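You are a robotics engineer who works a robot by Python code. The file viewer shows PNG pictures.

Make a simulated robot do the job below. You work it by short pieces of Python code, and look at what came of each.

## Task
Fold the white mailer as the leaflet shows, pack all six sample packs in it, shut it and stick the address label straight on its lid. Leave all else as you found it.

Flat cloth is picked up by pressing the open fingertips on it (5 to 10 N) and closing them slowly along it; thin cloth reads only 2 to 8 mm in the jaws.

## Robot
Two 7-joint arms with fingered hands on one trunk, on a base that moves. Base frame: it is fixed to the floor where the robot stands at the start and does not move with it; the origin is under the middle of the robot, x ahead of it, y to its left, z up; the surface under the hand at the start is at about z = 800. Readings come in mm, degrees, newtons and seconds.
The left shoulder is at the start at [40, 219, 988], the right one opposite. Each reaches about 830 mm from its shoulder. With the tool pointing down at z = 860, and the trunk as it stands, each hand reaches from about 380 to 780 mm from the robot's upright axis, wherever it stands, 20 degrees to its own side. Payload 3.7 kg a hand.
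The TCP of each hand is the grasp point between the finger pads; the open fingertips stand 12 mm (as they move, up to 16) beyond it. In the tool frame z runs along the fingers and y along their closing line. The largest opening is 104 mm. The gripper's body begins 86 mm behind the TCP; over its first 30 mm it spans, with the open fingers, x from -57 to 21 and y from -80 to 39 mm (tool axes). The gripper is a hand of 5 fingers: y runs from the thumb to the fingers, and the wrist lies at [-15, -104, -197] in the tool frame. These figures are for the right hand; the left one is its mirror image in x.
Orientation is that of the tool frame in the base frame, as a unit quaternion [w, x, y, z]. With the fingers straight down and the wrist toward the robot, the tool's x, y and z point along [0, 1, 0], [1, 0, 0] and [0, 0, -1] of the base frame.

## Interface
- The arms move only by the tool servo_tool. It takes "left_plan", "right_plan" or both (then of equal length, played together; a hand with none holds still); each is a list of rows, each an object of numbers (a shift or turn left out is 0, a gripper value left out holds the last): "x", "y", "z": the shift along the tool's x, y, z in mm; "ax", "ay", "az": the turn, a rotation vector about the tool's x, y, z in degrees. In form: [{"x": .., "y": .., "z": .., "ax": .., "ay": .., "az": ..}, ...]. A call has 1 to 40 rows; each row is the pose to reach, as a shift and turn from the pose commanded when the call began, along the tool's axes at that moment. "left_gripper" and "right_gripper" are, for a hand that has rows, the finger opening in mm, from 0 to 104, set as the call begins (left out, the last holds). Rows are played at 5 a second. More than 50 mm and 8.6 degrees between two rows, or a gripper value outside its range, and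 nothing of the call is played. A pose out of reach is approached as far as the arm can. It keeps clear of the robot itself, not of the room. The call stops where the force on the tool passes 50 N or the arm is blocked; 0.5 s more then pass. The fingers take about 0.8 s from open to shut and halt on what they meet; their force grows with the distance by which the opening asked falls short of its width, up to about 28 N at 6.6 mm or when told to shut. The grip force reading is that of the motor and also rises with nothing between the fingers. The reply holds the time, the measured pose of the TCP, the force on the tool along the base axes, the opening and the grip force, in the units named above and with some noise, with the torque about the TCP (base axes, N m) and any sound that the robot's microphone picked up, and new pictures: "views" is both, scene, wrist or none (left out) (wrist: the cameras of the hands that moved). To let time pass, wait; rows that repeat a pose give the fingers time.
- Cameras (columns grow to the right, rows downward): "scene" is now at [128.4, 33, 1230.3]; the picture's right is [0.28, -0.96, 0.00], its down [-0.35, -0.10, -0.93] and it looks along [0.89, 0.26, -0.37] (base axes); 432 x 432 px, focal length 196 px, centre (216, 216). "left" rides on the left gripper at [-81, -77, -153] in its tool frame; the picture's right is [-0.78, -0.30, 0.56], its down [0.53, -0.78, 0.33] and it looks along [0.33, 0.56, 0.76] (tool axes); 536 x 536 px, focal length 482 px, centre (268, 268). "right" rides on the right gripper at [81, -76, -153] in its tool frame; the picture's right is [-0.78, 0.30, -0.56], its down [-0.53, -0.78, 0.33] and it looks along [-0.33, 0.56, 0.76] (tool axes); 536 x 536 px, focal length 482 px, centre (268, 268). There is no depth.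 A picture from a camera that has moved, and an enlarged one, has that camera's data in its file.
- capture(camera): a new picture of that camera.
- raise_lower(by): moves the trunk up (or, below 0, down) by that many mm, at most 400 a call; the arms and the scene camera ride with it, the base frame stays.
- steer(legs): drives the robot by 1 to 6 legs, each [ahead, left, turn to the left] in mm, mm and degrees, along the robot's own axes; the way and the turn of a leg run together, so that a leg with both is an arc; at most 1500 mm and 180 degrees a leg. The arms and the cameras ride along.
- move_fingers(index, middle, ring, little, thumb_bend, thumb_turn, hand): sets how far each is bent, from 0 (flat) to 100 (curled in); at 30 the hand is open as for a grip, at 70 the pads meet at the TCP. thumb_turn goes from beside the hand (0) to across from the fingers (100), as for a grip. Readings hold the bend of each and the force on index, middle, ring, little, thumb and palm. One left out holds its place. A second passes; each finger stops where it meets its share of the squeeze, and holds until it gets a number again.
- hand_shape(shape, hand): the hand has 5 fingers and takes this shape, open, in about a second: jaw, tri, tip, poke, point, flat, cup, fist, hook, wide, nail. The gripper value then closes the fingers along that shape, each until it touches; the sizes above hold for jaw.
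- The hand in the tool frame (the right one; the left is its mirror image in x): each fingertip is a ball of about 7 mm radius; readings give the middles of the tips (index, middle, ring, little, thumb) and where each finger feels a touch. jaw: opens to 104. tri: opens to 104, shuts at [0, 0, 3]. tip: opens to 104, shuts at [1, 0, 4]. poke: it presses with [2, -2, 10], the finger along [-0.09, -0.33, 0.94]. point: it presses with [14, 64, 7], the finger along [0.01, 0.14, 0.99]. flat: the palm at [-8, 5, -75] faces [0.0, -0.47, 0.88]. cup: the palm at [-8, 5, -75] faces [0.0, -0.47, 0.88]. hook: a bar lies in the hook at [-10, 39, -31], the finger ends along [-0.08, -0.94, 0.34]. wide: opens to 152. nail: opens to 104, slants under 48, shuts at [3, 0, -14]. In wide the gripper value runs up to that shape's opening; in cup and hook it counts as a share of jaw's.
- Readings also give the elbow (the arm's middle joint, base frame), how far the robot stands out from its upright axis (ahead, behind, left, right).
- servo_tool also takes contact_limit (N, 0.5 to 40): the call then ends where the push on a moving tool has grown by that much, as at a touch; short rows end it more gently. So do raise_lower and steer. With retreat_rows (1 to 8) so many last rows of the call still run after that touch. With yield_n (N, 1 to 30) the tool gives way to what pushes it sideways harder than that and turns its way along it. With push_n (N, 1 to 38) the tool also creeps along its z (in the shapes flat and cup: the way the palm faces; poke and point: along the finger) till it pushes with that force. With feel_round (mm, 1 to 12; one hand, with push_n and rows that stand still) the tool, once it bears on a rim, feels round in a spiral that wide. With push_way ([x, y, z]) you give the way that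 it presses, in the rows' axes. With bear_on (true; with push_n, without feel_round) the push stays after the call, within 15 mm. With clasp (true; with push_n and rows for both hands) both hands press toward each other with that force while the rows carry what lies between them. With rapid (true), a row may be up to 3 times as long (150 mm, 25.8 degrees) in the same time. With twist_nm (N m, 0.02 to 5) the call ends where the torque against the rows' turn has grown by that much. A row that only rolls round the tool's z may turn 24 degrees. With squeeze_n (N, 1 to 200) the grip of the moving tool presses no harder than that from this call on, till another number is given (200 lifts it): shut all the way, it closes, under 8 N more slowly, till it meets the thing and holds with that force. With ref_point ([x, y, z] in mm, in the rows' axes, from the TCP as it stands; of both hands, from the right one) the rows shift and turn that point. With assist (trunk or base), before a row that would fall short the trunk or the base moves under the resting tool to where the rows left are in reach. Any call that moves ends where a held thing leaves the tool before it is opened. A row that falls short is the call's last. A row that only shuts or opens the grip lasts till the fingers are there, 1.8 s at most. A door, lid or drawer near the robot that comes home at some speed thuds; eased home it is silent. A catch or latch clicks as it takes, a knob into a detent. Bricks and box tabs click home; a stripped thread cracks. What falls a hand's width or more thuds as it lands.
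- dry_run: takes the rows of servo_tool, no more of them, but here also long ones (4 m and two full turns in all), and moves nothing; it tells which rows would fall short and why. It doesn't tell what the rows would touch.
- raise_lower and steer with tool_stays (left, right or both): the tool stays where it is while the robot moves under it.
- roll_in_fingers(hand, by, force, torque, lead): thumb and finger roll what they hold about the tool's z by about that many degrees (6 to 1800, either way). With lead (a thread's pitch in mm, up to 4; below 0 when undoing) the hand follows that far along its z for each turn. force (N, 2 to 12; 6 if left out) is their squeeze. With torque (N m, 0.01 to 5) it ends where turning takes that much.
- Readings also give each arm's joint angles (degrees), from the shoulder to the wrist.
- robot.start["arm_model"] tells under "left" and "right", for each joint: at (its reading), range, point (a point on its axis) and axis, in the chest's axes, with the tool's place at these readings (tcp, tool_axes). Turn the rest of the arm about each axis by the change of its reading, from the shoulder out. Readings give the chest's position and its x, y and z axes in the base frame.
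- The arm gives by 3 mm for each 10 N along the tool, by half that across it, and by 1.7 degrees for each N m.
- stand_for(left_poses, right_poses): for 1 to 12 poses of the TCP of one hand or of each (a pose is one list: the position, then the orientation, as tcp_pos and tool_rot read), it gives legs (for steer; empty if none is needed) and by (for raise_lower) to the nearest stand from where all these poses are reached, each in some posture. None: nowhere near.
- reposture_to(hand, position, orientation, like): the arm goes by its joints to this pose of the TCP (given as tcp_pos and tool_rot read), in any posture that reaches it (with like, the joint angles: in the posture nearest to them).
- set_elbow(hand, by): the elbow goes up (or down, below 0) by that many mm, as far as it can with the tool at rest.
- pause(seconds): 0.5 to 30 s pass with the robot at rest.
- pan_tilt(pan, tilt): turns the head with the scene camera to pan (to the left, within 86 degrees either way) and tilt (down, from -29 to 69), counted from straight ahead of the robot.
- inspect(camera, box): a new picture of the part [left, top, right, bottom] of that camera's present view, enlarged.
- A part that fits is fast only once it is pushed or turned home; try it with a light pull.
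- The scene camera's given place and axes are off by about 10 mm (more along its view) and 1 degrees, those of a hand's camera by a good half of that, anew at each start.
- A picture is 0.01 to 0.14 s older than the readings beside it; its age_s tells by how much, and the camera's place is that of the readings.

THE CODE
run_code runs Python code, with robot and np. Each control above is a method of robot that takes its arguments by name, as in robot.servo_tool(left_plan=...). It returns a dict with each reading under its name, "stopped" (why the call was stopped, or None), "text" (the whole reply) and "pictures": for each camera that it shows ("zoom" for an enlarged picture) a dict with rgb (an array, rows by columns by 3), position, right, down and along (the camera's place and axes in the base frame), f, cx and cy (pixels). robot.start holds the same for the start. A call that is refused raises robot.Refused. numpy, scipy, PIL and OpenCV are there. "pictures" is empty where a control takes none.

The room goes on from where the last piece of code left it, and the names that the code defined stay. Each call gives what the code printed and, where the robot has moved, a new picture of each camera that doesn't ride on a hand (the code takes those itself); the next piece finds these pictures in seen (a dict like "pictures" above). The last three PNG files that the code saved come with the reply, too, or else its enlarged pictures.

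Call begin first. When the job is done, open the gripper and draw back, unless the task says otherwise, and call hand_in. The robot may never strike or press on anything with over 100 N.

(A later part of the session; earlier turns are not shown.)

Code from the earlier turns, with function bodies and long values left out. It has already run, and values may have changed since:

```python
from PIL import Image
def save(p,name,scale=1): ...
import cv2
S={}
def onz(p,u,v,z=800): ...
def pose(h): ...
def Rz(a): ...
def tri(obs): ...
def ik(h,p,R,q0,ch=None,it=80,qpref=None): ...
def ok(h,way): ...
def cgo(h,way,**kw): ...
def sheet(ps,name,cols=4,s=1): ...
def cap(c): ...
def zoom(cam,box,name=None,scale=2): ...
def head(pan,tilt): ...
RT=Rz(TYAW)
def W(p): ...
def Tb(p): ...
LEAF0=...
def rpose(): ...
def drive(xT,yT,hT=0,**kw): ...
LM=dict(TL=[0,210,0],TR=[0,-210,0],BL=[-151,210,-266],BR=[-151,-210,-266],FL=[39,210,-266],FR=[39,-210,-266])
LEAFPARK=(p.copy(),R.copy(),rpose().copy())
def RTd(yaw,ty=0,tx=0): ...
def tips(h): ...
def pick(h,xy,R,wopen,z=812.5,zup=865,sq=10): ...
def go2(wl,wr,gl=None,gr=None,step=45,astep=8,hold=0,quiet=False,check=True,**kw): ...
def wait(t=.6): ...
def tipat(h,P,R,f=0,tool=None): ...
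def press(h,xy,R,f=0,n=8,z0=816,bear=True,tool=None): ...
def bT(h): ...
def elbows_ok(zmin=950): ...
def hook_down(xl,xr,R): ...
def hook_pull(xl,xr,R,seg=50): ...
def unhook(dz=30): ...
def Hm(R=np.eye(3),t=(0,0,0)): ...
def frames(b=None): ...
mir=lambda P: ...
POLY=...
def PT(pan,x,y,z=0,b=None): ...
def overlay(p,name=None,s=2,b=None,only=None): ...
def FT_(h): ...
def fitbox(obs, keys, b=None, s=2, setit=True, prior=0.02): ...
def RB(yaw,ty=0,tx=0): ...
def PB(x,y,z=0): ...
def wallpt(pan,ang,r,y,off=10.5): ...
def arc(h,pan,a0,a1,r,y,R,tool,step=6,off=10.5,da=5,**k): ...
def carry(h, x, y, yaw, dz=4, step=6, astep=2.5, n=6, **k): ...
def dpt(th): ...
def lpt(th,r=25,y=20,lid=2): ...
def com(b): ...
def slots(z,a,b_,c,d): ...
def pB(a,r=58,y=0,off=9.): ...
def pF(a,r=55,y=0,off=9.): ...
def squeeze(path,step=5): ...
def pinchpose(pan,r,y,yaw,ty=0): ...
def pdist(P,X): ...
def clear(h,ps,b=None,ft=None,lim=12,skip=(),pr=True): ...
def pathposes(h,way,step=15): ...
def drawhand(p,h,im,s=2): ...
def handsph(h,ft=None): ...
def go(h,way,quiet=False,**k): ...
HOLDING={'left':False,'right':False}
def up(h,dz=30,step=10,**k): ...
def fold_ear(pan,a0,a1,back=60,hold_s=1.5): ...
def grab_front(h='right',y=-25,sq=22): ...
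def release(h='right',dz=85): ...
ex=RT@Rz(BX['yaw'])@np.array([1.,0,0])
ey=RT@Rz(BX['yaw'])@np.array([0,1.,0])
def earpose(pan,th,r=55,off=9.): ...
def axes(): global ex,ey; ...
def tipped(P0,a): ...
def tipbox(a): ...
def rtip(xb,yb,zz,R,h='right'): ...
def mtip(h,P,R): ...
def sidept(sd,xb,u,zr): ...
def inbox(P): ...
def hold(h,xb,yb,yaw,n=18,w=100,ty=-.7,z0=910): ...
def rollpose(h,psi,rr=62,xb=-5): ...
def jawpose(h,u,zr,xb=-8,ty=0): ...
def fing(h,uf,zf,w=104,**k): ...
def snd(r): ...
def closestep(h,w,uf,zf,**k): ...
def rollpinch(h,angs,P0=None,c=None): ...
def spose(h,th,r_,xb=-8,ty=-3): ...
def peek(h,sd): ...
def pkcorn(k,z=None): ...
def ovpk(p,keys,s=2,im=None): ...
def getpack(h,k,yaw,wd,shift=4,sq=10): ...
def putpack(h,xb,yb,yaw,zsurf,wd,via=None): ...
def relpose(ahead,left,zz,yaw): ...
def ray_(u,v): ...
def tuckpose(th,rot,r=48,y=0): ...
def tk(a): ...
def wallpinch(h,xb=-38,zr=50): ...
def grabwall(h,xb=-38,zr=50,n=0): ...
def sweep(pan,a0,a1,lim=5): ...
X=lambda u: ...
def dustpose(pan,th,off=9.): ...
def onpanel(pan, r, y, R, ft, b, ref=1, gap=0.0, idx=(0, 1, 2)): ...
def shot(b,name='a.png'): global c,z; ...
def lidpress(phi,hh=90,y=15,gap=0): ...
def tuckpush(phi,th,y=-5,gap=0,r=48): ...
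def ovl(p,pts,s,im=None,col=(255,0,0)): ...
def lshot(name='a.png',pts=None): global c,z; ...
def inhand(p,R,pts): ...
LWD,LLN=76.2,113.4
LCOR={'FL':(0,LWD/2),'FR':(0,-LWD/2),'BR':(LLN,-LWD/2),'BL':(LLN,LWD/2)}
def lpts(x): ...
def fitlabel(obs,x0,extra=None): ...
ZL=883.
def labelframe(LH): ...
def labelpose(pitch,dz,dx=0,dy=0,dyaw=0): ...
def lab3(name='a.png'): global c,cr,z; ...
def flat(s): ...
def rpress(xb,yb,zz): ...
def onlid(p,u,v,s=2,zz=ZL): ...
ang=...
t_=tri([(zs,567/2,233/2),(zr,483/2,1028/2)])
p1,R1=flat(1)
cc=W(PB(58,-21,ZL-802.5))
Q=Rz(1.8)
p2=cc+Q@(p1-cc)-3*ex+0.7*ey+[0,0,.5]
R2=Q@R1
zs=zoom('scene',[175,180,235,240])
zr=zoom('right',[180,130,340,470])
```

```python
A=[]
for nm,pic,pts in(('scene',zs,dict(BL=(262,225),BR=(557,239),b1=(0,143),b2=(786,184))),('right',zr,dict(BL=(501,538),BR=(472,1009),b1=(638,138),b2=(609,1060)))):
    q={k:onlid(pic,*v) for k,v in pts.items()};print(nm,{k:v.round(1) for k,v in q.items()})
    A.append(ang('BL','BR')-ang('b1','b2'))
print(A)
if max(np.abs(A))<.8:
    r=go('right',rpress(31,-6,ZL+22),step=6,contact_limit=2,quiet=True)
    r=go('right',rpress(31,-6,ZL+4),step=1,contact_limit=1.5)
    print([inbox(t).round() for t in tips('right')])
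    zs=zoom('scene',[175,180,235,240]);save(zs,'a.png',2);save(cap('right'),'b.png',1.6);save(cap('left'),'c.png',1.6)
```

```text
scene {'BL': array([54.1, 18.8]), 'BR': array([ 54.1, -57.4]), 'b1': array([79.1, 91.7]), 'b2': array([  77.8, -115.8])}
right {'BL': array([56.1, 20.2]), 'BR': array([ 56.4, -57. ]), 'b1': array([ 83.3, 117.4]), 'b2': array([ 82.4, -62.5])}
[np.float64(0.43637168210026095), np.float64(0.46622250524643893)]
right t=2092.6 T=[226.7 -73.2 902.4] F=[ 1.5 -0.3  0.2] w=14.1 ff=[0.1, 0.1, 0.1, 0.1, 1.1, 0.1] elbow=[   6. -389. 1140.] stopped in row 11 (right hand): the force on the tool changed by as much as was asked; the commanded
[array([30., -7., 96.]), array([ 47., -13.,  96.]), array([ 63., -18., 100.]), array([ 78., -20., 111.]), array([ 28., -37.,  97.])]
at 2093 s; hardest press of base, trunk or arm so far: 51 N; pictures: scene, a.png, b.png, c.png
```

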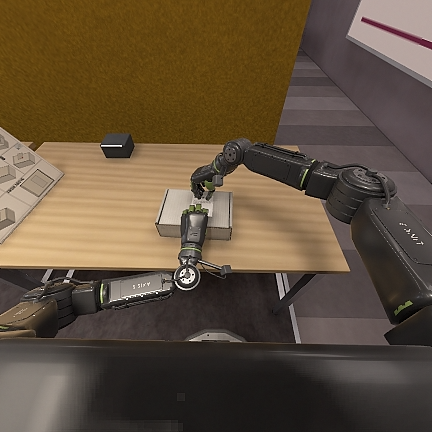

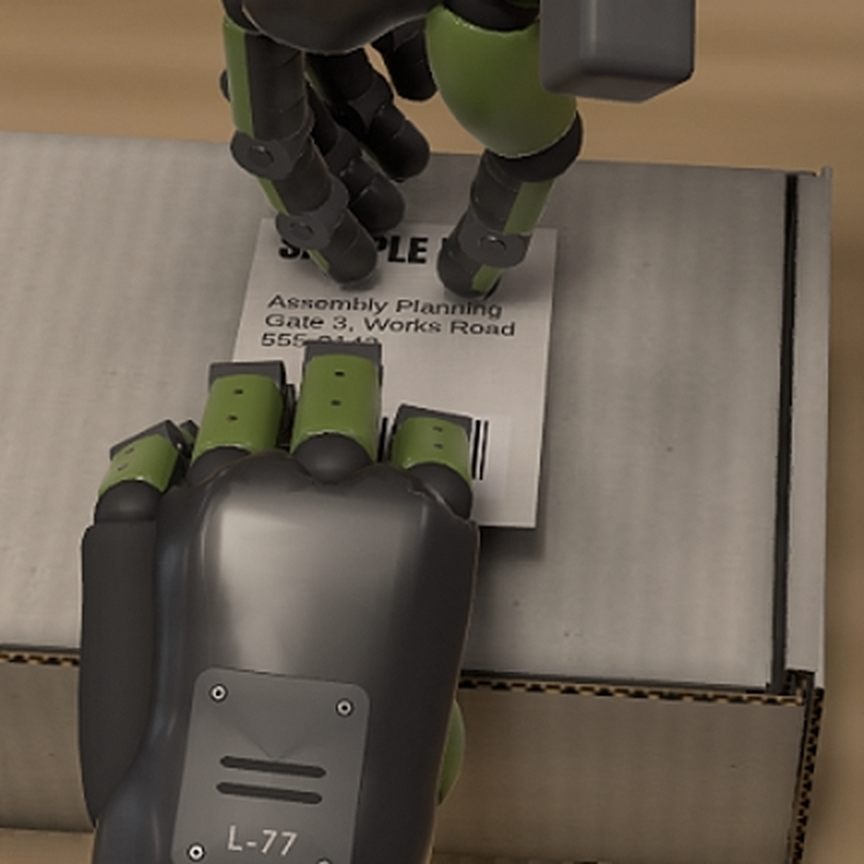

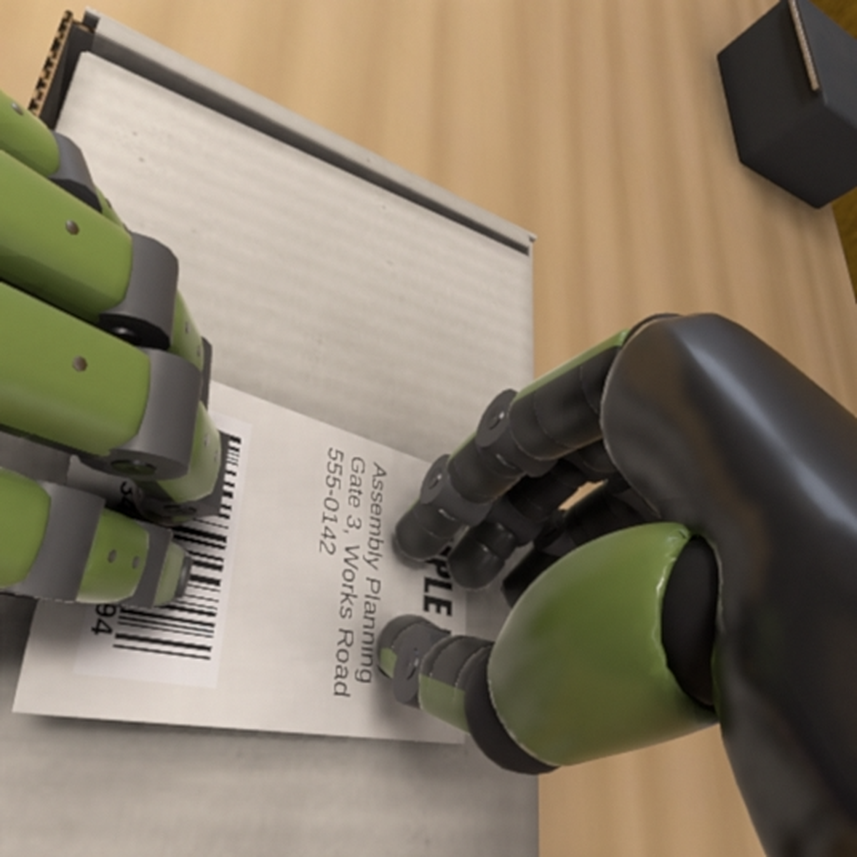

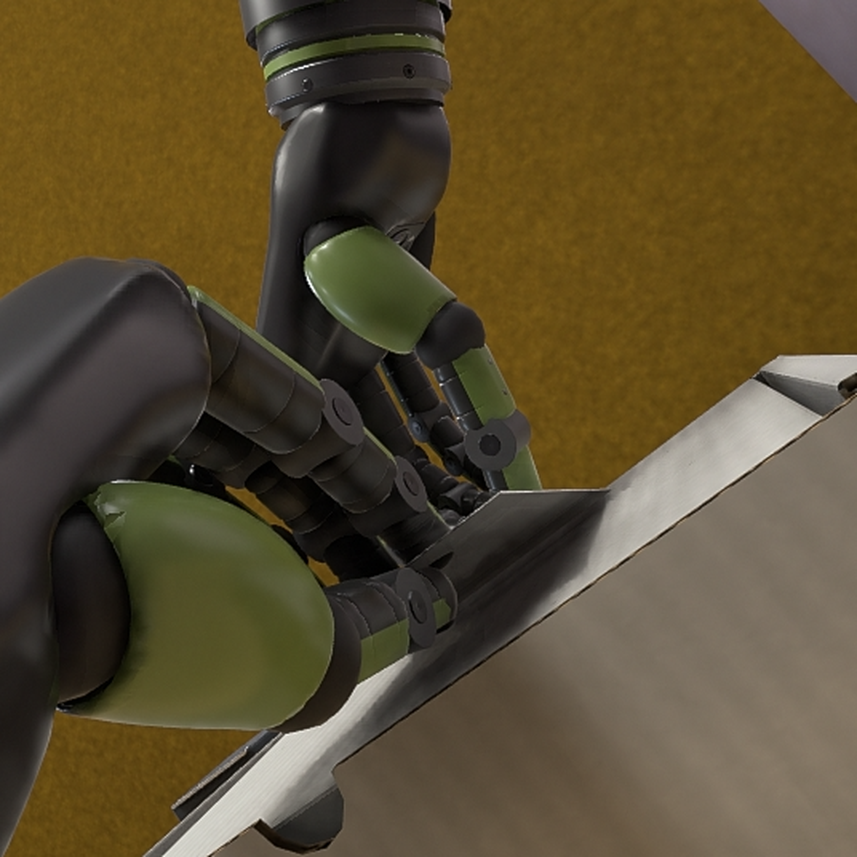

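```python
p,R=pose('right')
go('right',(p,R),hold=8,push_n=3,push_way=[float(x) for x in R.T@np.array([0,0,-1.])],bear_on=True)
HOLDING['left']=False
r=go('left',(p2+[0,0,2.5],R2),grip=11,hold=6);print(snd(r),bT('right'))
zs=zoom('scene',[175,180,235,240]);a=zs['rgb']
for d in(6,12,17,22,30):
    r=go('left',(p2+[0,0,2.5]-d*ex,R2),step=1,hold=2,contact_limit=4,quiet=True);print(d,np.round(FT_('left'),1),S['left_finger forces'],S['right_finger forces'],snd(r))
wait(1.5)
zs=zoom('scene',[175,180,235,240]);sheet([a,zs['rgb']],'a.png',s=1.7);save(cap('right'),'b.png',1.6);save(cap('left'),'c.png',1.6)
```

```text
right t=2094.5 T=[226.9 -72.8 902.3] F=[-0.3 -0.5  1.5] w=14.0 ff=[0.1, 0.1, 0.0, 0.0, 2.9, 0.1] elbow=[   3. -389. 1139.] 
left t=2096.4 T=[150.2 -74.1 905.5] F=[-0.7  0.8 -1.4] w=11.8 ff=[0.0, 0.1, 0.1, 0.0, 1.0, 0.0] elbow=[-157.  230.  954.] 
[] right t=2096.4 T=[225.6 -72.4 899.4] F=[ 0.6 -1.1  2.7] w=15.0 ff=[0.0, 0.0, 0.0, 0.0, 3.0, 0.0] elbow=[   4. -390. 1139.] 
6 [-0.6 -0.1 -1.4] [0.0, 0.1, 0.1, 0.0, 0.9, 0.0] [0.0, 0.0, 0.0, 0.0, 3.3, 0.0] []
12 [-0.5 -0.7 -0.9] [0.0, 0.0, 0.1, 0.1, 0.8, 0.1] [0.0, 0.0, 0.0, 0.0, 2.5, 0.0] []
17 [-0.6  0.8 -0.3] [0.0, 0.0, 0.0, 0.0, 0.7, 0.1] [0.5, 0.0, 0.1, 0.1, 2.1, 0.0] []
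22 [ 0.   0.  -0.1] [0.0, 0.0, 0.0, 0.1, 0.0, 0.0] [0.0, 0.1, 0.2, 0.0, 0.1, 0.1] []
30 [-0.1  1.  -0.1] [0.1, 0.0, 0.0, 0.0, 0.0, 0.0] [0.1, 0.1, 0.0, 0.0, 2.8, 0.0] []
at 2109 s; hardest press of base, trunk or arm so far: 51 N; pictures: scene, a.png, b.png, c.png
```

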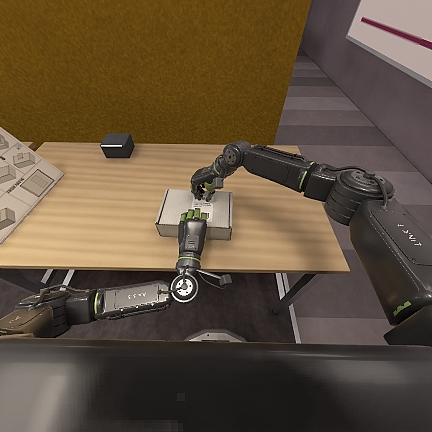

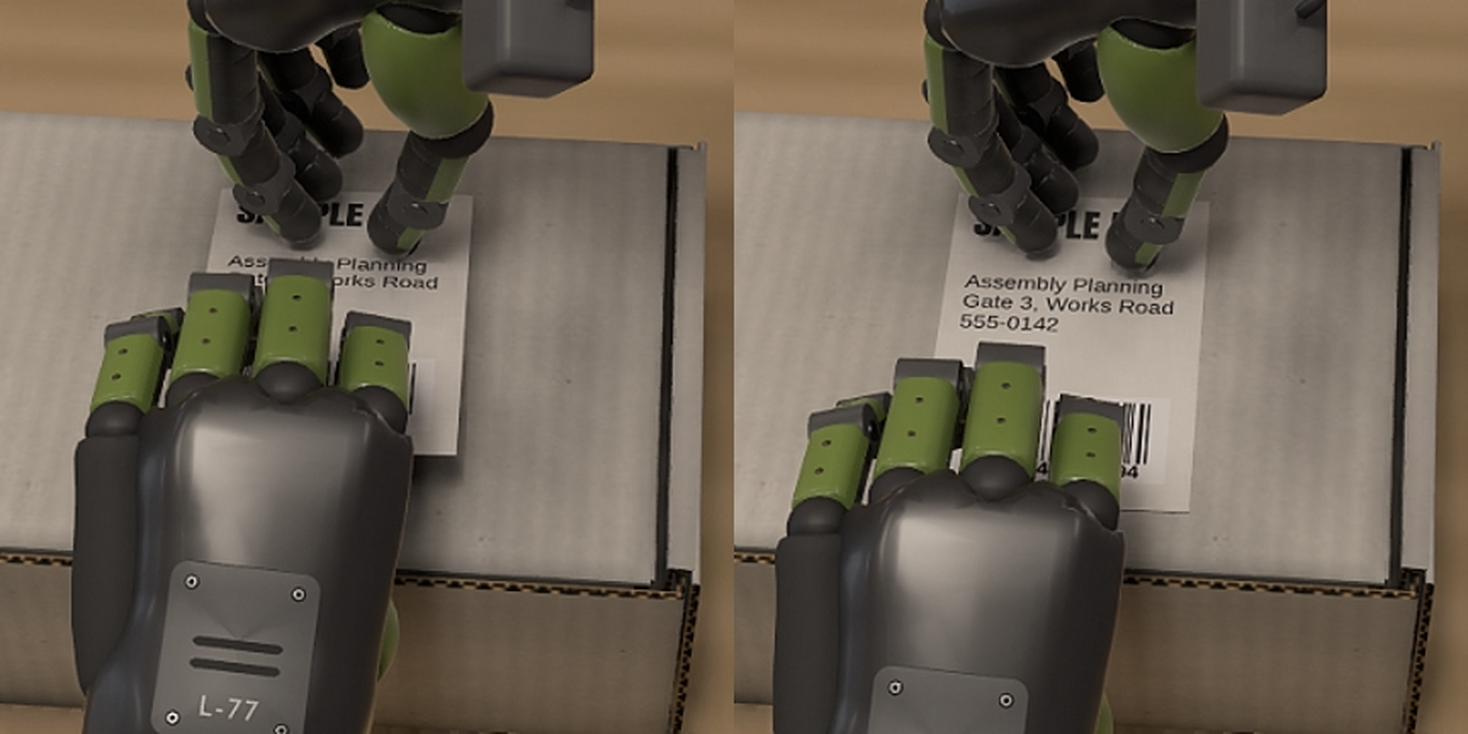

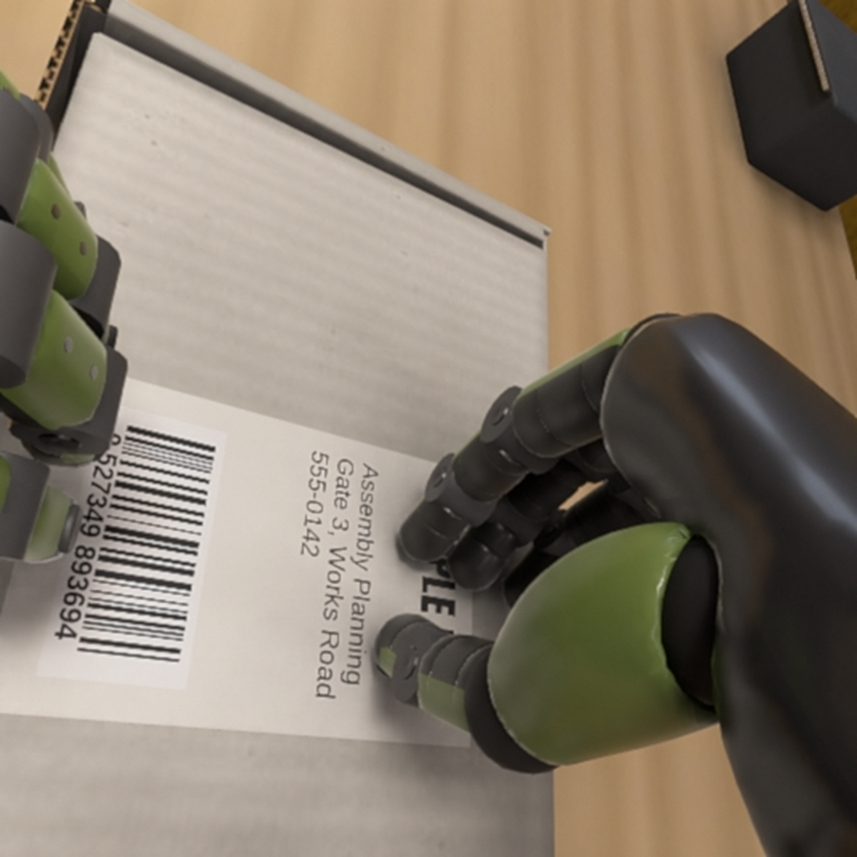

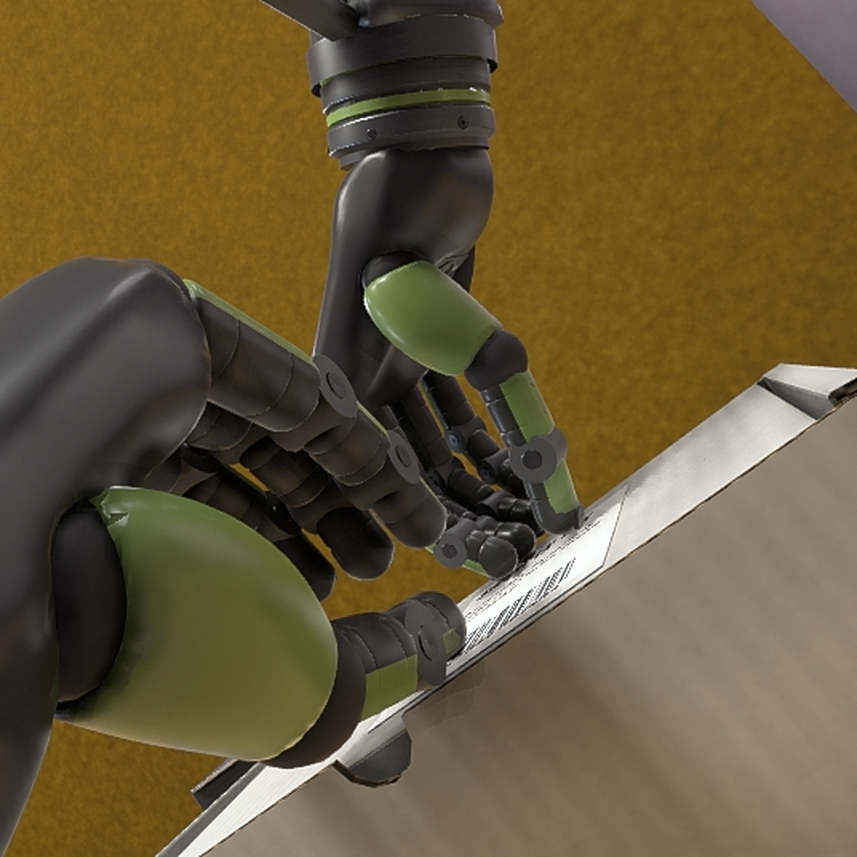

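```python
p,R=pose('left')
cgo('left',[(p+[0,0,60],R,12),(W([130,200,1020]),RTd(-25,-40))],quiet=True)
up('right',40,step=5)
def measure(tag=''):
    global zs
    zs=zoom('scene',[150,175,240,265]);im=overlay(zs,s=2,only=('lid',))
    Tg=[np.r_[PB(a-LLN/2-1,b-20,0)[:2],ZL] for a,b in LCOR.values()]
    return ovl(zs,Tg,2,im,(0,128,255))
p,R=pose('right');cgo('right',(p+[0,0,50]-120*ey,R),quiet=True)
save(measure(),'a.png');save(zs,'b.png',2)
```

```text
at 2116 s; hardest press of base, trunk or arm so far: 51 N; pictures: scene, a.png, b.png
```

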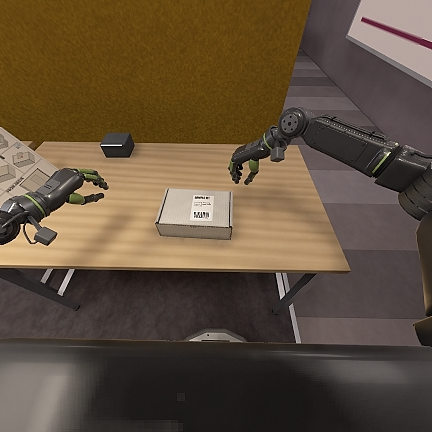

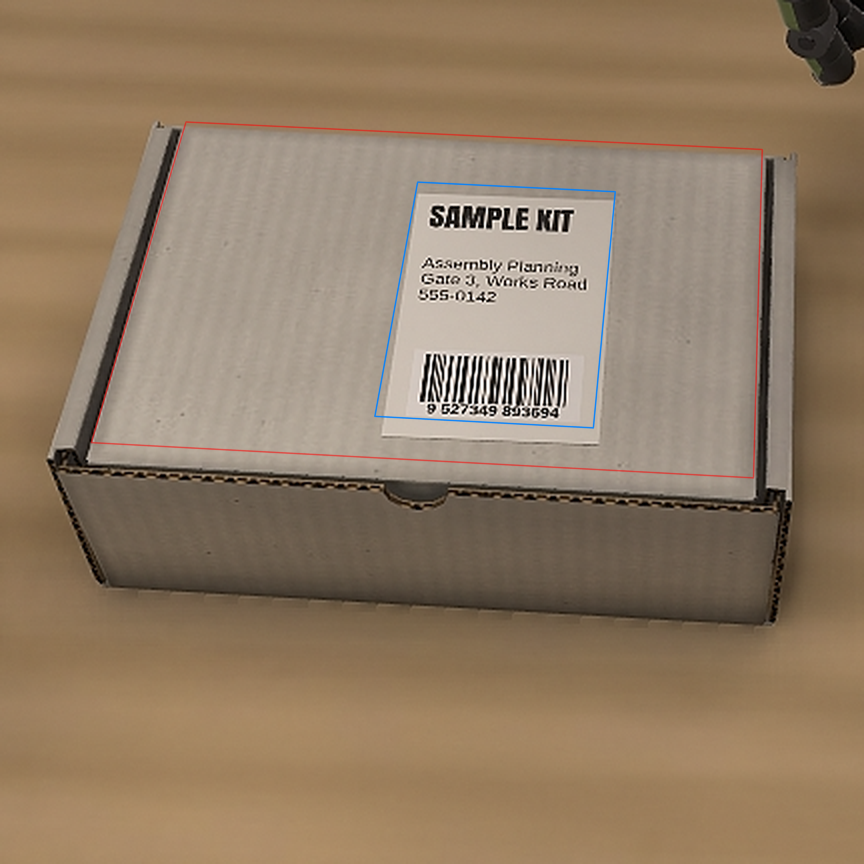

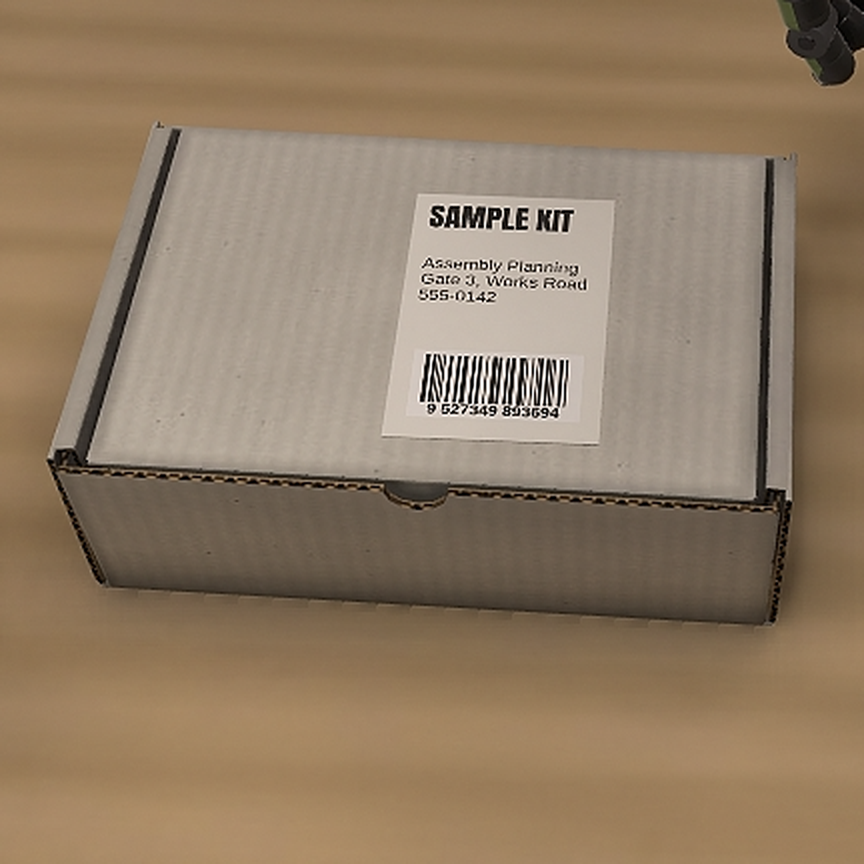

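```python
def labstat(lidc,labc,dx=80.5,dy=114):
    Hh=cv2.getPerspectiveTransform(np.float32(lidc),np.float32([(dx,dy),(dx,-dy),(-dx,-dy),(-dx,dy)]))
    q=cv2.perspectiveTransform(np.float32([labc]),Hh)[0];d=q[0]-q[3]+q[1]-q[2];e=q[0]-q[1]+q[3]-q[2]
    print(q.round(1).tolist(),'centre',q.mean(0).round(1),'yaw',np.degrees(np.arctan2(d[1],d[0])).round(2),np.degrees(np.arctan2(-e[0],e[1])).round(2))
labc=[(416,193),(615,200),(598,444),(381,436)]
labstat([(181,128),(766,159),(756,498),(88,463)],labc)
labstat([(156,123),(797,156),(792,503),(49,461)],labc,82,127)
print([onlid(zs,*u).round(1) for u in labc],[onlid(zs,*u).round(1) for u in [(181,128),(766,159),(756,498),(88,463)]])
```

```text
[[52.70000076293945, 18.899999618530273], [54.5, -56.79999923706055], [-61.20000076293945, -58.599998474121094], [-62.599998474121094, 16.5]] centre [ -4.2 -20. ] yaw 1.05 1.25
[[51.599998474121094, 19.200000762939453], [53.400001525878906, -57.400001525878906], [-62.0, -59.70000076293945], [-63.79999923706055, 15.5]] centre [ -5.2 -20.6] yaw 1.48 1.33
[array([50., 18.]), array([ 51.4, -58.3]), array([-64.5, -60.2]), array([-66. ,  14.8])] [array([ 79. , 114.9]), array([  77.3, -115.5]), array([ -83.5, -114.9]), array([-83.9, 112.7])]
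at 2116 s; hardest press of base, trunk or arm so far: 51 N; pictures: none, as the robot has not moved
```

```python
def rp(xb,yb,zz,yaw=72):
    R=RB(yaw,0);P=PB(xb,yb,0);P[2]=zz;return (W(P),R)
def touchlid(xb,yb,n,hold_=8):
    cgo('right',rp(xb,yb,ZL+45),step=20,quiet=True)
    go('right',rp(xb,yb,ZL+20),step=6,contact_limit=2.5,quiet=True)
    go('right',rp(xb,yb,ZL+6),step=1.2,contact_limit=1.5,quiet=True)
    p,R=pose('right');return go('right',(p,R),hold=hold_,push_n=n,push_way=[float(x) for x in R.T@np.array([0,0,-1.])])
r=touchlid(-8,-14,2.5)
p,R=pose('right');r=go('right',(p+6*ex,R),step=1,hold=3,push_n=2.5,push_way=[float(x) for x in R.T@np.array([0,0,-1.])]);print(snd(r))
up('right',40,step=6);p,R=pose('right');cgo('right',(p+[0,0,50]-120*ey,R),quiet=True)
save(measure(),'a.png')
```

```text
right t=2124.7 T=[184.7 -63.4 894.8] F=[-0.2  0.2  4. ] w=14.2 ff=[2.9, 0.9, 0.0, 0.2, 0.0, 0.0] elbow=[   1. -409. 1140.] 
right t=2126.9 T=[191.4 -62.8 893.5] F=[-0.8 -0.1  2.9] w=15.0 ff=[1.3, 1.5, 0.0, 0.1, 0.1, 0.1] elbow=[   1. -403. 1136.] 
[]
at 2130 s; hardest press of base, trunk or arm so far: 51 N; pictures: scene, a.png
```

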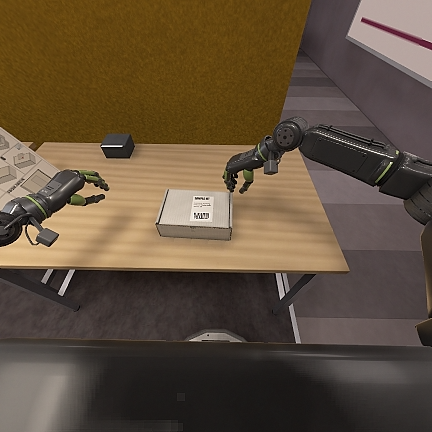

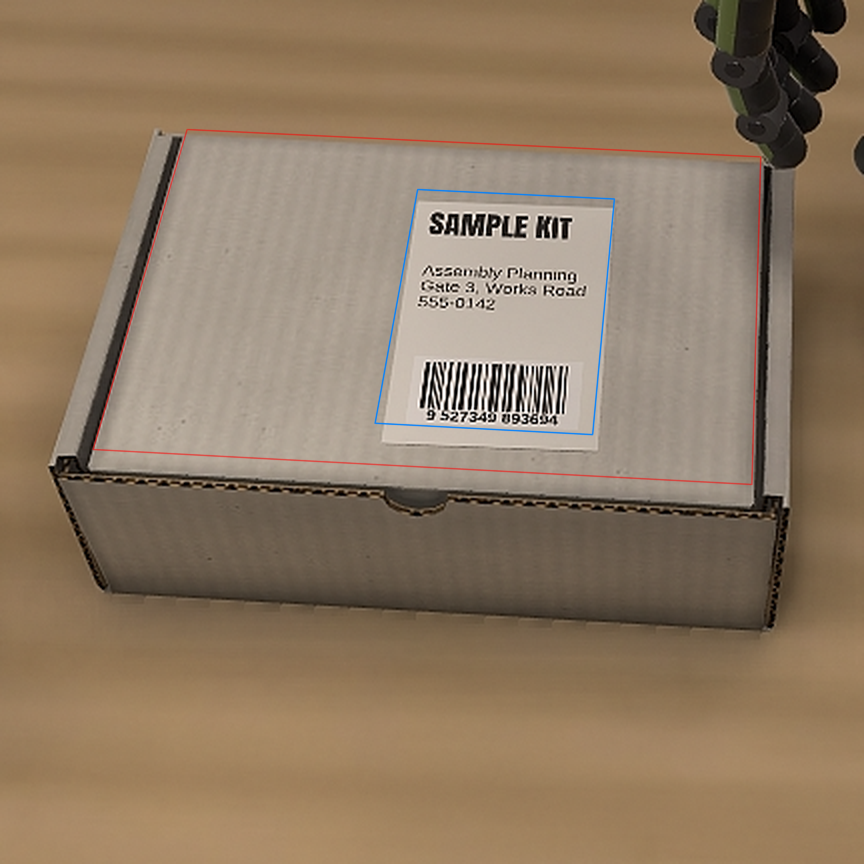

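```python
for xb,yb in((-8,-20),(32,-3),(32,-40),(-52,-42),(-52,-5)):
    r=touchlid(xb,yb,10,hold_=12);print(snd(r));up('right',25,step=5)
for yb in(-4,-22,-41):
    touchlid(-52,yb,5,hold_=5);p,R=pose('right')
    r=go('right',(p+88*ex,R),step=4,hold=2,push_n=5,push_way=[float(x) for x in R.T@np.array([0,0,-1.])]);print(snd(r));up('right',25,step=5)
p,R=pose('right');cgo('right',(p+[0,0,70]-150*ey,R),quiet=True)
save(measure(),'a.png')
```

```text
right t=2139.4 T=[187.8 -69.  893.3] F=[-0.2 -1.3 11.4] w=12.8 ff=[0.1, 0.4, 0.1, 0.0, 10.5, 0.0] elbow=[  -3. -415. 1138.] 
[]
right t=2149.1 T=[227.7 -53.1 894.6] F=[ 0.1 -0.3 10.1] w=14.4 ff=[0.2, 0.1, 0.0, 0.0, 10.1, 0.0] elbow=[   5. -373. 1131.] 
[]
right t=2159.0 T=[226.8 -88.8 894.4] F=[-0.3 -0.9  8.5] w=14.4 ff=[6.1, 0.0, 0.0, 0.0, 3.3, 0.0] elbow=[   2. -407. 1127.] 
[]
right t=2170.8 T=[141.  -87.2 892.4] F=[ 1.7 -0.1  9.5] w=12.4 ff=[6.0, 1.3, 0.1, 0.0, 2.7, 0.0] elbow=[ -11. -454. 1132.] 
[]
right t=2181.6 T=[142.6 -49.6 891.5] F=[0.3 0.4 8.8] w=15.3 ff=[0.0, 4.2, 0.0, 0.0, 3.8, 0.0] elbow=[  -2. -419. 1129.] 
[]
right t=2190.0 T=[141.9 -50.2 891.9] F=[-0.9 -0.8  7.3] w=13.3 ff=[0.1, 1.3, 0.0, 0.1, 5.5, 0.0] elbow=[  -3. -419. 1128.] 
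right t=2195.3 T=[231.2 -53.2 895.6] F=[-1.5  0.3  5.6] w=16.0 ff=[0.0, 5.1, 0.1, 0.1, 0.0, 0.1] elbow=[   3. -372. 1120.] 
[]
right t=2204.8 T=[143.7 -68.3 891.9] F=[0.3 0.5 4. ] w=16.5 ff=[0.6, 4.0, 0.0, 0.0, 0.3, 0.1] elbow=[  -9. -437. 1120.] 
right t=2210.2 T=[231.4 -72.  894.2] F=[-0.5 -1.4  4.3] w=16.0 ff=[0.0, 4.2, 0.1, 0.0, 0.3, 0.0] elbow=[   0. -386. 1116.] 
[]
right t=2219.0 T=[142.3 -88.4 892.8] F=[-0.8 -1.2  4.3] w=14.2 ff=[0.1, 2.3, 0.0, 0.1, 2.0, 0.0] elbow=[ -19. -454. 1112.] 
right t=2224.1 T=[229.6 -91.9 895.5] F=[-1.7  0.7  4.7] w=13.0 ff=[0.0, 4.5, 0.0, 0.0, 0.0, 0.0] elbow=[  -6. -403. 1109.] 
[]
at 2227 s; hardest press of base, trunk or arm so far: 51 N; pictures: scene, a.png
```

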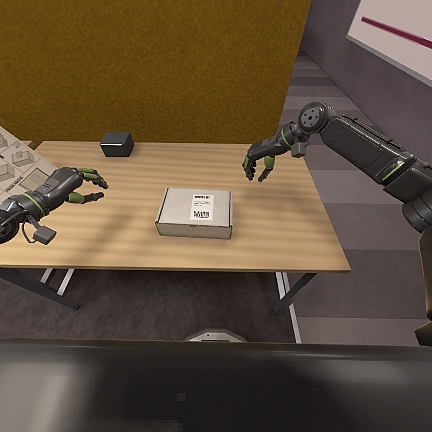

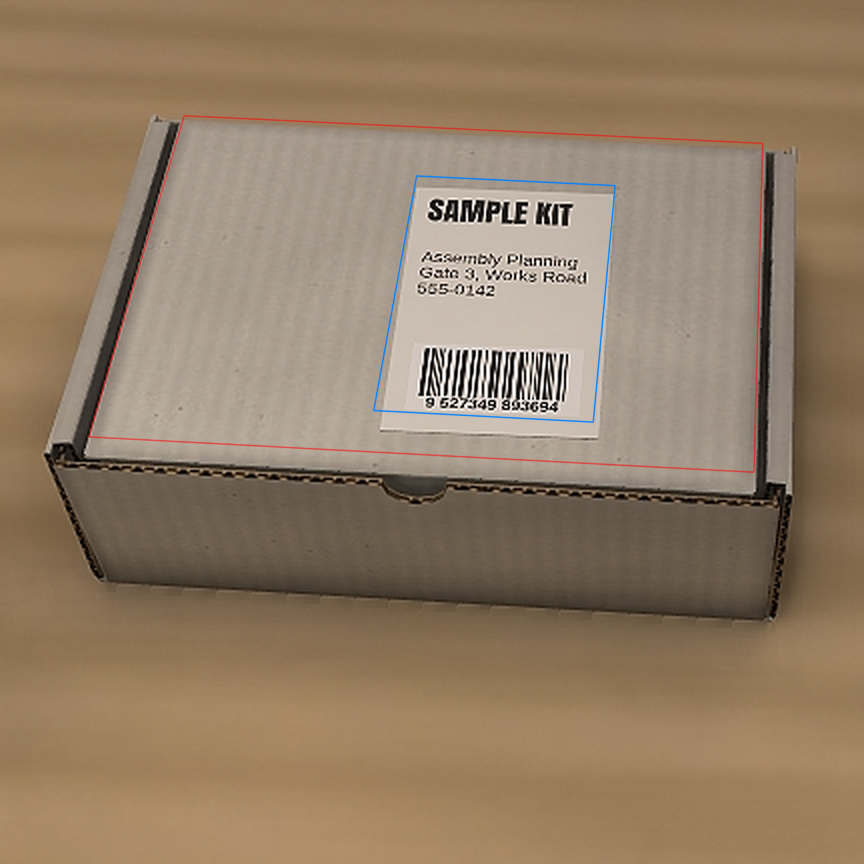

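```python
print({k:Tb(v).round() for k,v in LEAF0.items()} if isinstance(LEAF0,dict) else [Tb(v).round() for v in LEAF0]); print(LM); print(LEAFPARK)
cgo('left',relpose(330,330,1100,-55),quiet=True)
print(bT('left'),S['left_joint angles'])
p,R=pose('right');go('right',(p+[0,0,30],R),grip=104,hold=4,quiet=True)
print(S['right_fingertips'],bT('right'))
```

```text
{'TL': array([ 337.,  132., 1066.]), 'TR': array([ 240., -277., 1066.]), 'BL': array([189., 161., 800.]), 'BR': array([  92., -246.,  800.])}
{'TL': [0, 210, 0], 'TR': [0, -210, 0], 'BL': [-151, 210, -266], 'BR': [-151, -210, -266], 'FL': [39, 210, -266], 'FR': [39, -210, -266]}
(array([ 638.5,  785.1, 1034.9]), array([[-1. ,  0.1, -0.1],
       [ 0.1,  0.9, -0.5],
       [ 0. , -0.5, -0.9]]), array([ 95.6, 740. ,   9.9]))
left t=2229.4 T=[ -16.2  204.7 1100.7] F=[-0.4 -0.5 -0.9] w=11.2 ff=[0.0, 0.1, 0.0, 0.0, 0.1, 0.1] elbow=[-324.  411. 1221.]  [62.8, 98.1, -42.9, 122.1, -59.1, 71.9, 151.9]
[[6.2, 57.0, 3.0], [-10.9, 58.3, 4.3], [-28.2, 59.9, 0.1], [-42.9, 57.1, -19.5], [-0.1, -59.3, 1.9]] right t=2230.5 T=[ 223.6 -239.6 1020.6] F=[1.  0.3 0.1] w=97.7 ff=[0.0, 0.1, 0.0, 0.1, 0.0, 0.1] elbow=[ -38. -511. 1164.]
at 2231 s; hardest press of base, trunk or arm so far: 51 N; pictures: scene
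```

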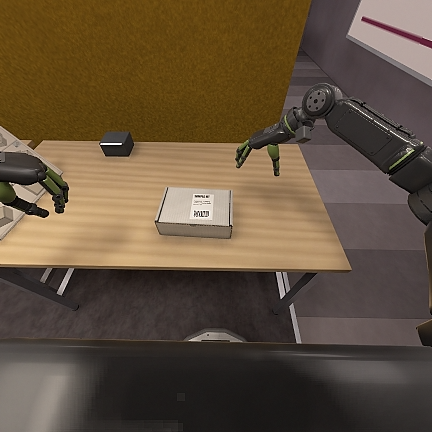

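```python
p1=head(0,45); p2=head(50,30)
import PIL.Image as Im
im=np.hstack([p1['rgb'],p2['rgb']])
Im.fromarray(im).resize((1512,756),Im.LANCZOS).save('a.png')
print(bT('left'));print(bT('right'));print(rpose(),Tb([*rpose()[:2],0]));print(S.keys())
```

```text
left t=2235.9 T=[ -16.   205.  1100.3] F=[-0.2  0.1  0.1] w=11.2 ff=[0.0, 0.1, 0.0, 0.0, 0.0, 0.0] elbow=[-324.  411. 1221.] 
right t=2235.9 T=[ 223.7 -239.9 1020.3] F=[-0.4  0.4 -0.4] w=97.7 ff=[0.0, 0.0, 0.0, 0.0, 0.0, 0.0] elbow=[ -38. -511. 1164.] 
[-37.1 -26.5  -5.4] [-344.6 -122.8    0. ]
dict_keys(['stopped', 'text', 'time_s', 'left_tcp_pos', 'left_tool_rot', 'left_ft_force', 'left_wrist_torque', 'left_width', 'left_finger_force', 'left_shape', 'left_bend', 'left_finger forces', 'left_fingertips', 'left_joint angles', 'left_elbow', 'right_tcp_pos', 'right_tool_rot', 'right_ft_force', 'right_wrist_torque', 'right_width', 'right_finger_force', 'right_shape', 'right_bend', 'right_finger forces', 'right_fingertips', 'right_joint angles', 'right_elbow', 'trunk travel left (down, up)', 'robot x, y, heading', 'stands out', 'chest position', 'chest axes', 'head pan, tilt', 'arm_model', "right joints allow a turn about the tool's z of", 'right hand out of reach, approached as far as the arm can', 'left_mean force', 'right_mean force', "left joints allow a turn about the tool's z of", 'right_touch', 'left_touch', 'stopped in row 13 (left hand)', 'stopped in row 11 (left hand)', 'stopped in row 10 (right hand)', 'stopped in row 9 (right hand)', 'stopped in row 9 (left hand)', 'stopped in row 8 (right hand)', 'stopped in row 11 (right hand)', 'stopped in row 10 (left hand)', 'left_still pressing with', 'stopped in row 7 (right hand)', 'stopped in row 14 (right hand)', 'the left forearm leant on something, up to 53 N',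 'hardest press of base, trunk or arm so far', 'stops so far', 'the left forearm leant on something, up to 23 N', 'stopped in row 12 (left hand)', 'right_still pressing with', 'stopped in row 3 (right hand)', 'stopped in leg 1', 'stopped in row 3 (left hand)', 'stopped in row 7 (left hand)', 'heard', 'stopped in row 27 (left hand)', 'stopped in row 13 (right hand)', 'stopped in row 12 (right hand)'])
at 2236 s; hardest press of base, trunk or arm so far: 51 N; pictures: scene, a.png
```

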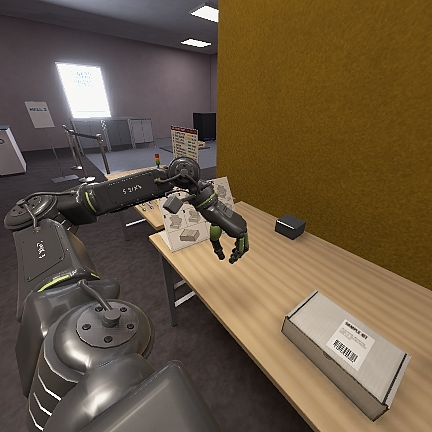

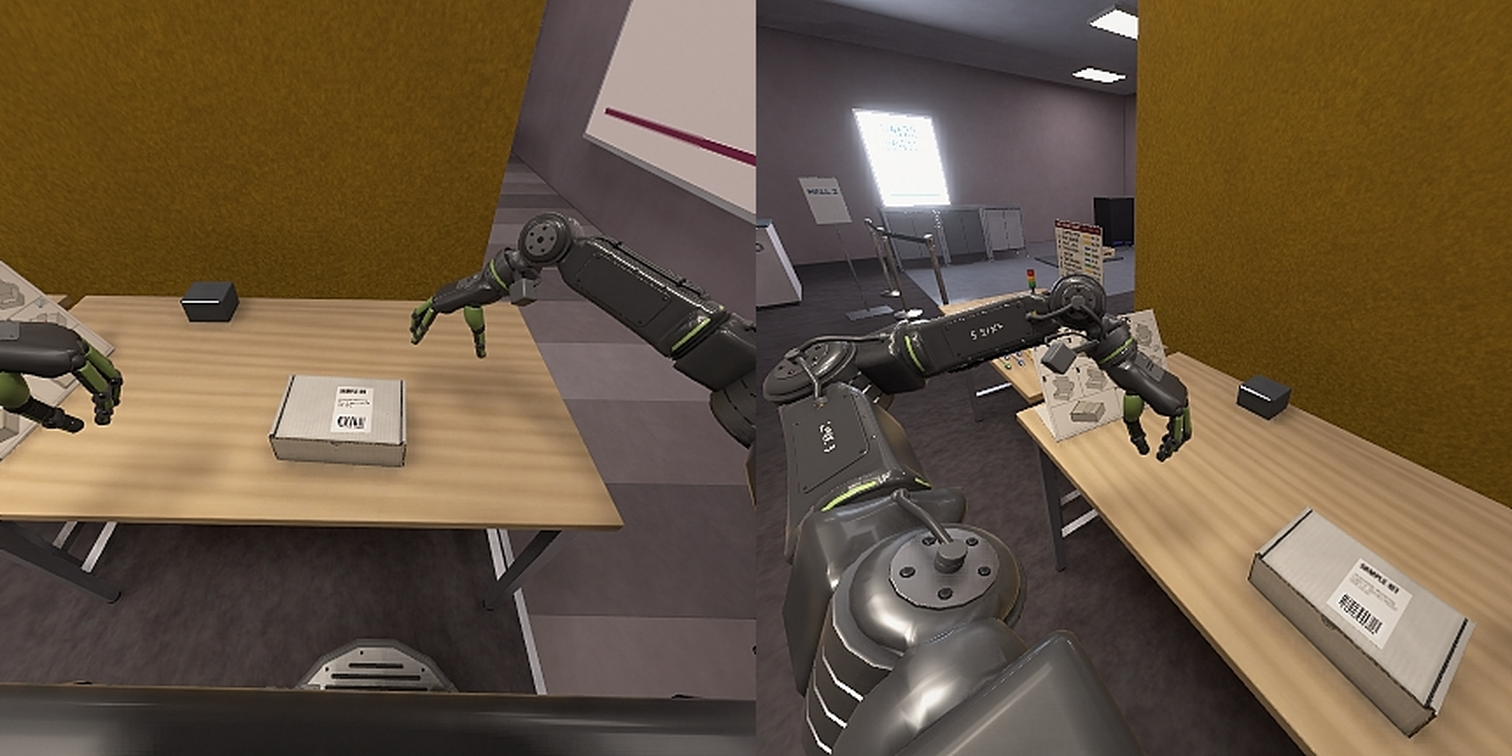

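```python
print(S['right_fingertips'],S['right_joint angles'],S['chest position'])
# first turn the right hand while high
Rp=RB(-2.9,0,20)
p0=W(PB(0,-127-45,0)); p0[2]=1020
print(Tb(p0), ok('right',(p0,Rp)))
drive(-330,0)
print(bT('right'),bT('left'))
p1_=W(PB(0,-127-30,0)); p1_[2]=836
p2_=p1_+RT@np.array([0,240.,0])
print(ok('right',[(p0,Rp),(p1_,Rp),(p2_,Rp)]))
clear('right',pathposes('right',[(p0,Rp),(p1_,Rp)]),lim=30)
for P in (p0,p1_,p2_):
    q,e,m,el=ik('right',P,Rp,S['right_joint angles']);print(q.round(),round(e,1),round(m),Tb(el).round())
```

```text
[[6.2, 57.0, 3.0], [-10.9, 58.3, 4.3], [-28.2, 59.9, 0.1], [-42.9, 57.1, -19.5], [-0.1, -59.3, 1.9]] [82.6, 35.2, -72.5, 76.3, 99.8, -69.2, -32.0] [-34.8, -27.9, 1193.2]
[ 187.8 -220.9 1020. ] True
robot T [-328.3   -0.8] 0.1 None [639.0, 322.0, 605.0, 458.0]
right t=2240.4 T=[ 238.6 -114.5 1021.1] F=[-0.4 -0.3 -0.1] w=97.7 ff=[0.1, 0.0, 0.0, 0.1, 0.1, 0.0] elbow=[ -21. -391. 1166.]  left t=2240.4 T=[  -1.3  329.6 1101.3] F=[ 0.5 -0.6  0.4] w=11.2 ff=[0.0, 0.1, 0.1, 0.0, 0.0, 0.0] elbow=[-311.  535. 1222.] 
True
right clear: {'thtip-sR': (18, 28), 'f0tip-sR': (19, 28), 'thtip-eFR': (20, 28), 'f2tip-table': (20, 28), 'f0tip-eBR': (21, 28), 'f0-sR': (22, 28), 'th-sR': (22, 28), 'f1tip-table': (22, 28), 'thtip-tR': (24, 25), 'th-eFR': (24, 28), 'f0tip-tR': (25, 25), 'f0-eBR': (25, 28), 'f0-tR': (26, 26), 'th-tR': (26, 26), 'thtip-table': (27, 28), 'thtip-dR': (29, 28), 'f0tip-dR': (29, 28), 'f0tip-table': (29, 28)}
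[ 74.  63. -69. 113.  65. -63.  64.] 0.0 31 [-133. -494. 1157.]
[ 45.  55. -64. 103.  40. -47.  67.] 0.0 41 [-143. -467. 1059.]
[ 49.  18. -70.  94.  20. -69.  83.] 0.0 41 [ -54. -299.  995.]
at 2241 s; hardest press of base, trunk or arm so far: 51 N; pictures: scene
```

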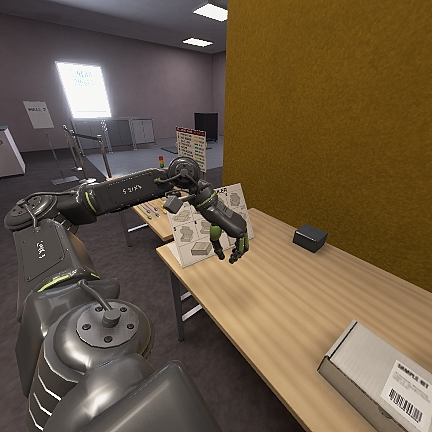

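```python
go('right',(p0,Rp),grip=104,step=25,astep=5)
pm=p1_.copy();pm[2]=905;pm+=RT@np.array([0,-15.,0])
go('right',(pm,Rp),step=20)
go('right',(p1_,Rp),step=10,contact_limit=4)
ph=head(0,50);pr=cap('right')
a=overlay(ph,s=1.5,only=['lid','sR','sL','front']);b=overlay(pr,s=1.2)
sheet([a,b],'a.png',2)
print(list(POLY))
```

```text
right t=2246.7 T=[ 188.1 -222.1 1019.8] F=[-0.5  0.5  0.5] w=97.7 ff=[0.0, 0.1, 0.1, 0.1, 0.1, 0.0] elbow=[-136. -495. 1169.] 
right t=2248.6 T=[ 189.3 -222.6  903.4] F=[0.6 0.3 0.2] w=97.7 ff=[0.0, 0.1, 0.1, 0.0, 0.1, 0.0] elbow=[-138. -491. 1125.] 
right t=2252.0 T=[ 186.6 -203.7  833.9] F=[-0.1 -0.1  0.2] w=97.7 ff=[0.1, 0.1, 0.1, 0.0, 0.0, 0.0] elbow=[-126. -474. 1092.] 
['base', 'F', 'B', 'eFL', 'eFR', 'eBL', 'eBR', 'lid', 'tuck', 'dL', 'dR', 'sL', 'tL', 'iL', 'sR', 'tR', 'iR']
at 2255 s; hardest press of base, trunk or arm so far: 51 N; pictures: scene, a.png
```

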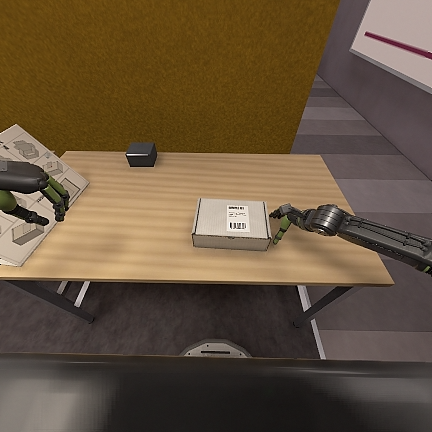

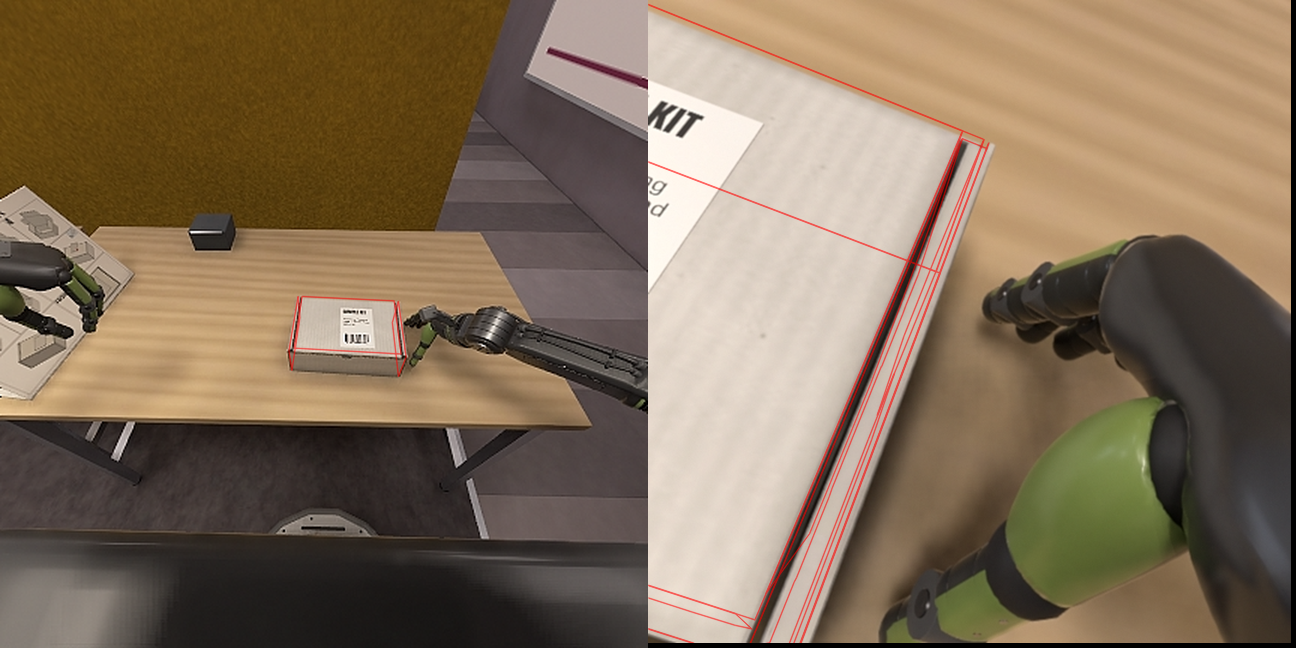

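```python
pc=p1_+RT@np.array([2,0,2.])
for d in (25,50,85):
    r=go('right',(pc+RT@np.array([0,d,0.]),Rp),step=5,contact_limit=12);snd(r)
ph=cap('scene');pr=cap('right')
sheet([np.array(Image.fromarray(ph['rgb']).resize((648,648),Image.LANCZOS)),pr['rgb']],'a.png',2)
```

```text
right t=2258.1 T=[ 191.  -183.8  839.9] F=[-0.5 -2.   0.4] w=97.8 ff=[1.1, 0.1, 0.1, 0.0, 1.0, 0.0] elbow=[-117. -463. 1087.] 
right t=2259.9 T=[ 191.9 -153.8  839.5] F=[-1.1 -0.5  0.3] w=92.0 ff=[0.5, 0.1, 0.0, 0.1, 1.3, 0.0] elbow=[-100. -452. 1080.] 
right t=2261.9 T=[ 188.6 -122.8  836.3] F=[-0.3 -1.7  0.8] w=98.8 ff=[2.5, 0.0, 0.0, 0.0, 0.1, 0.0] elbow=[ -91. -436. 1069.]
at 2262 s; hardest press of base, trunk or arm so far: 51 N; pictures: scene, a.png
```

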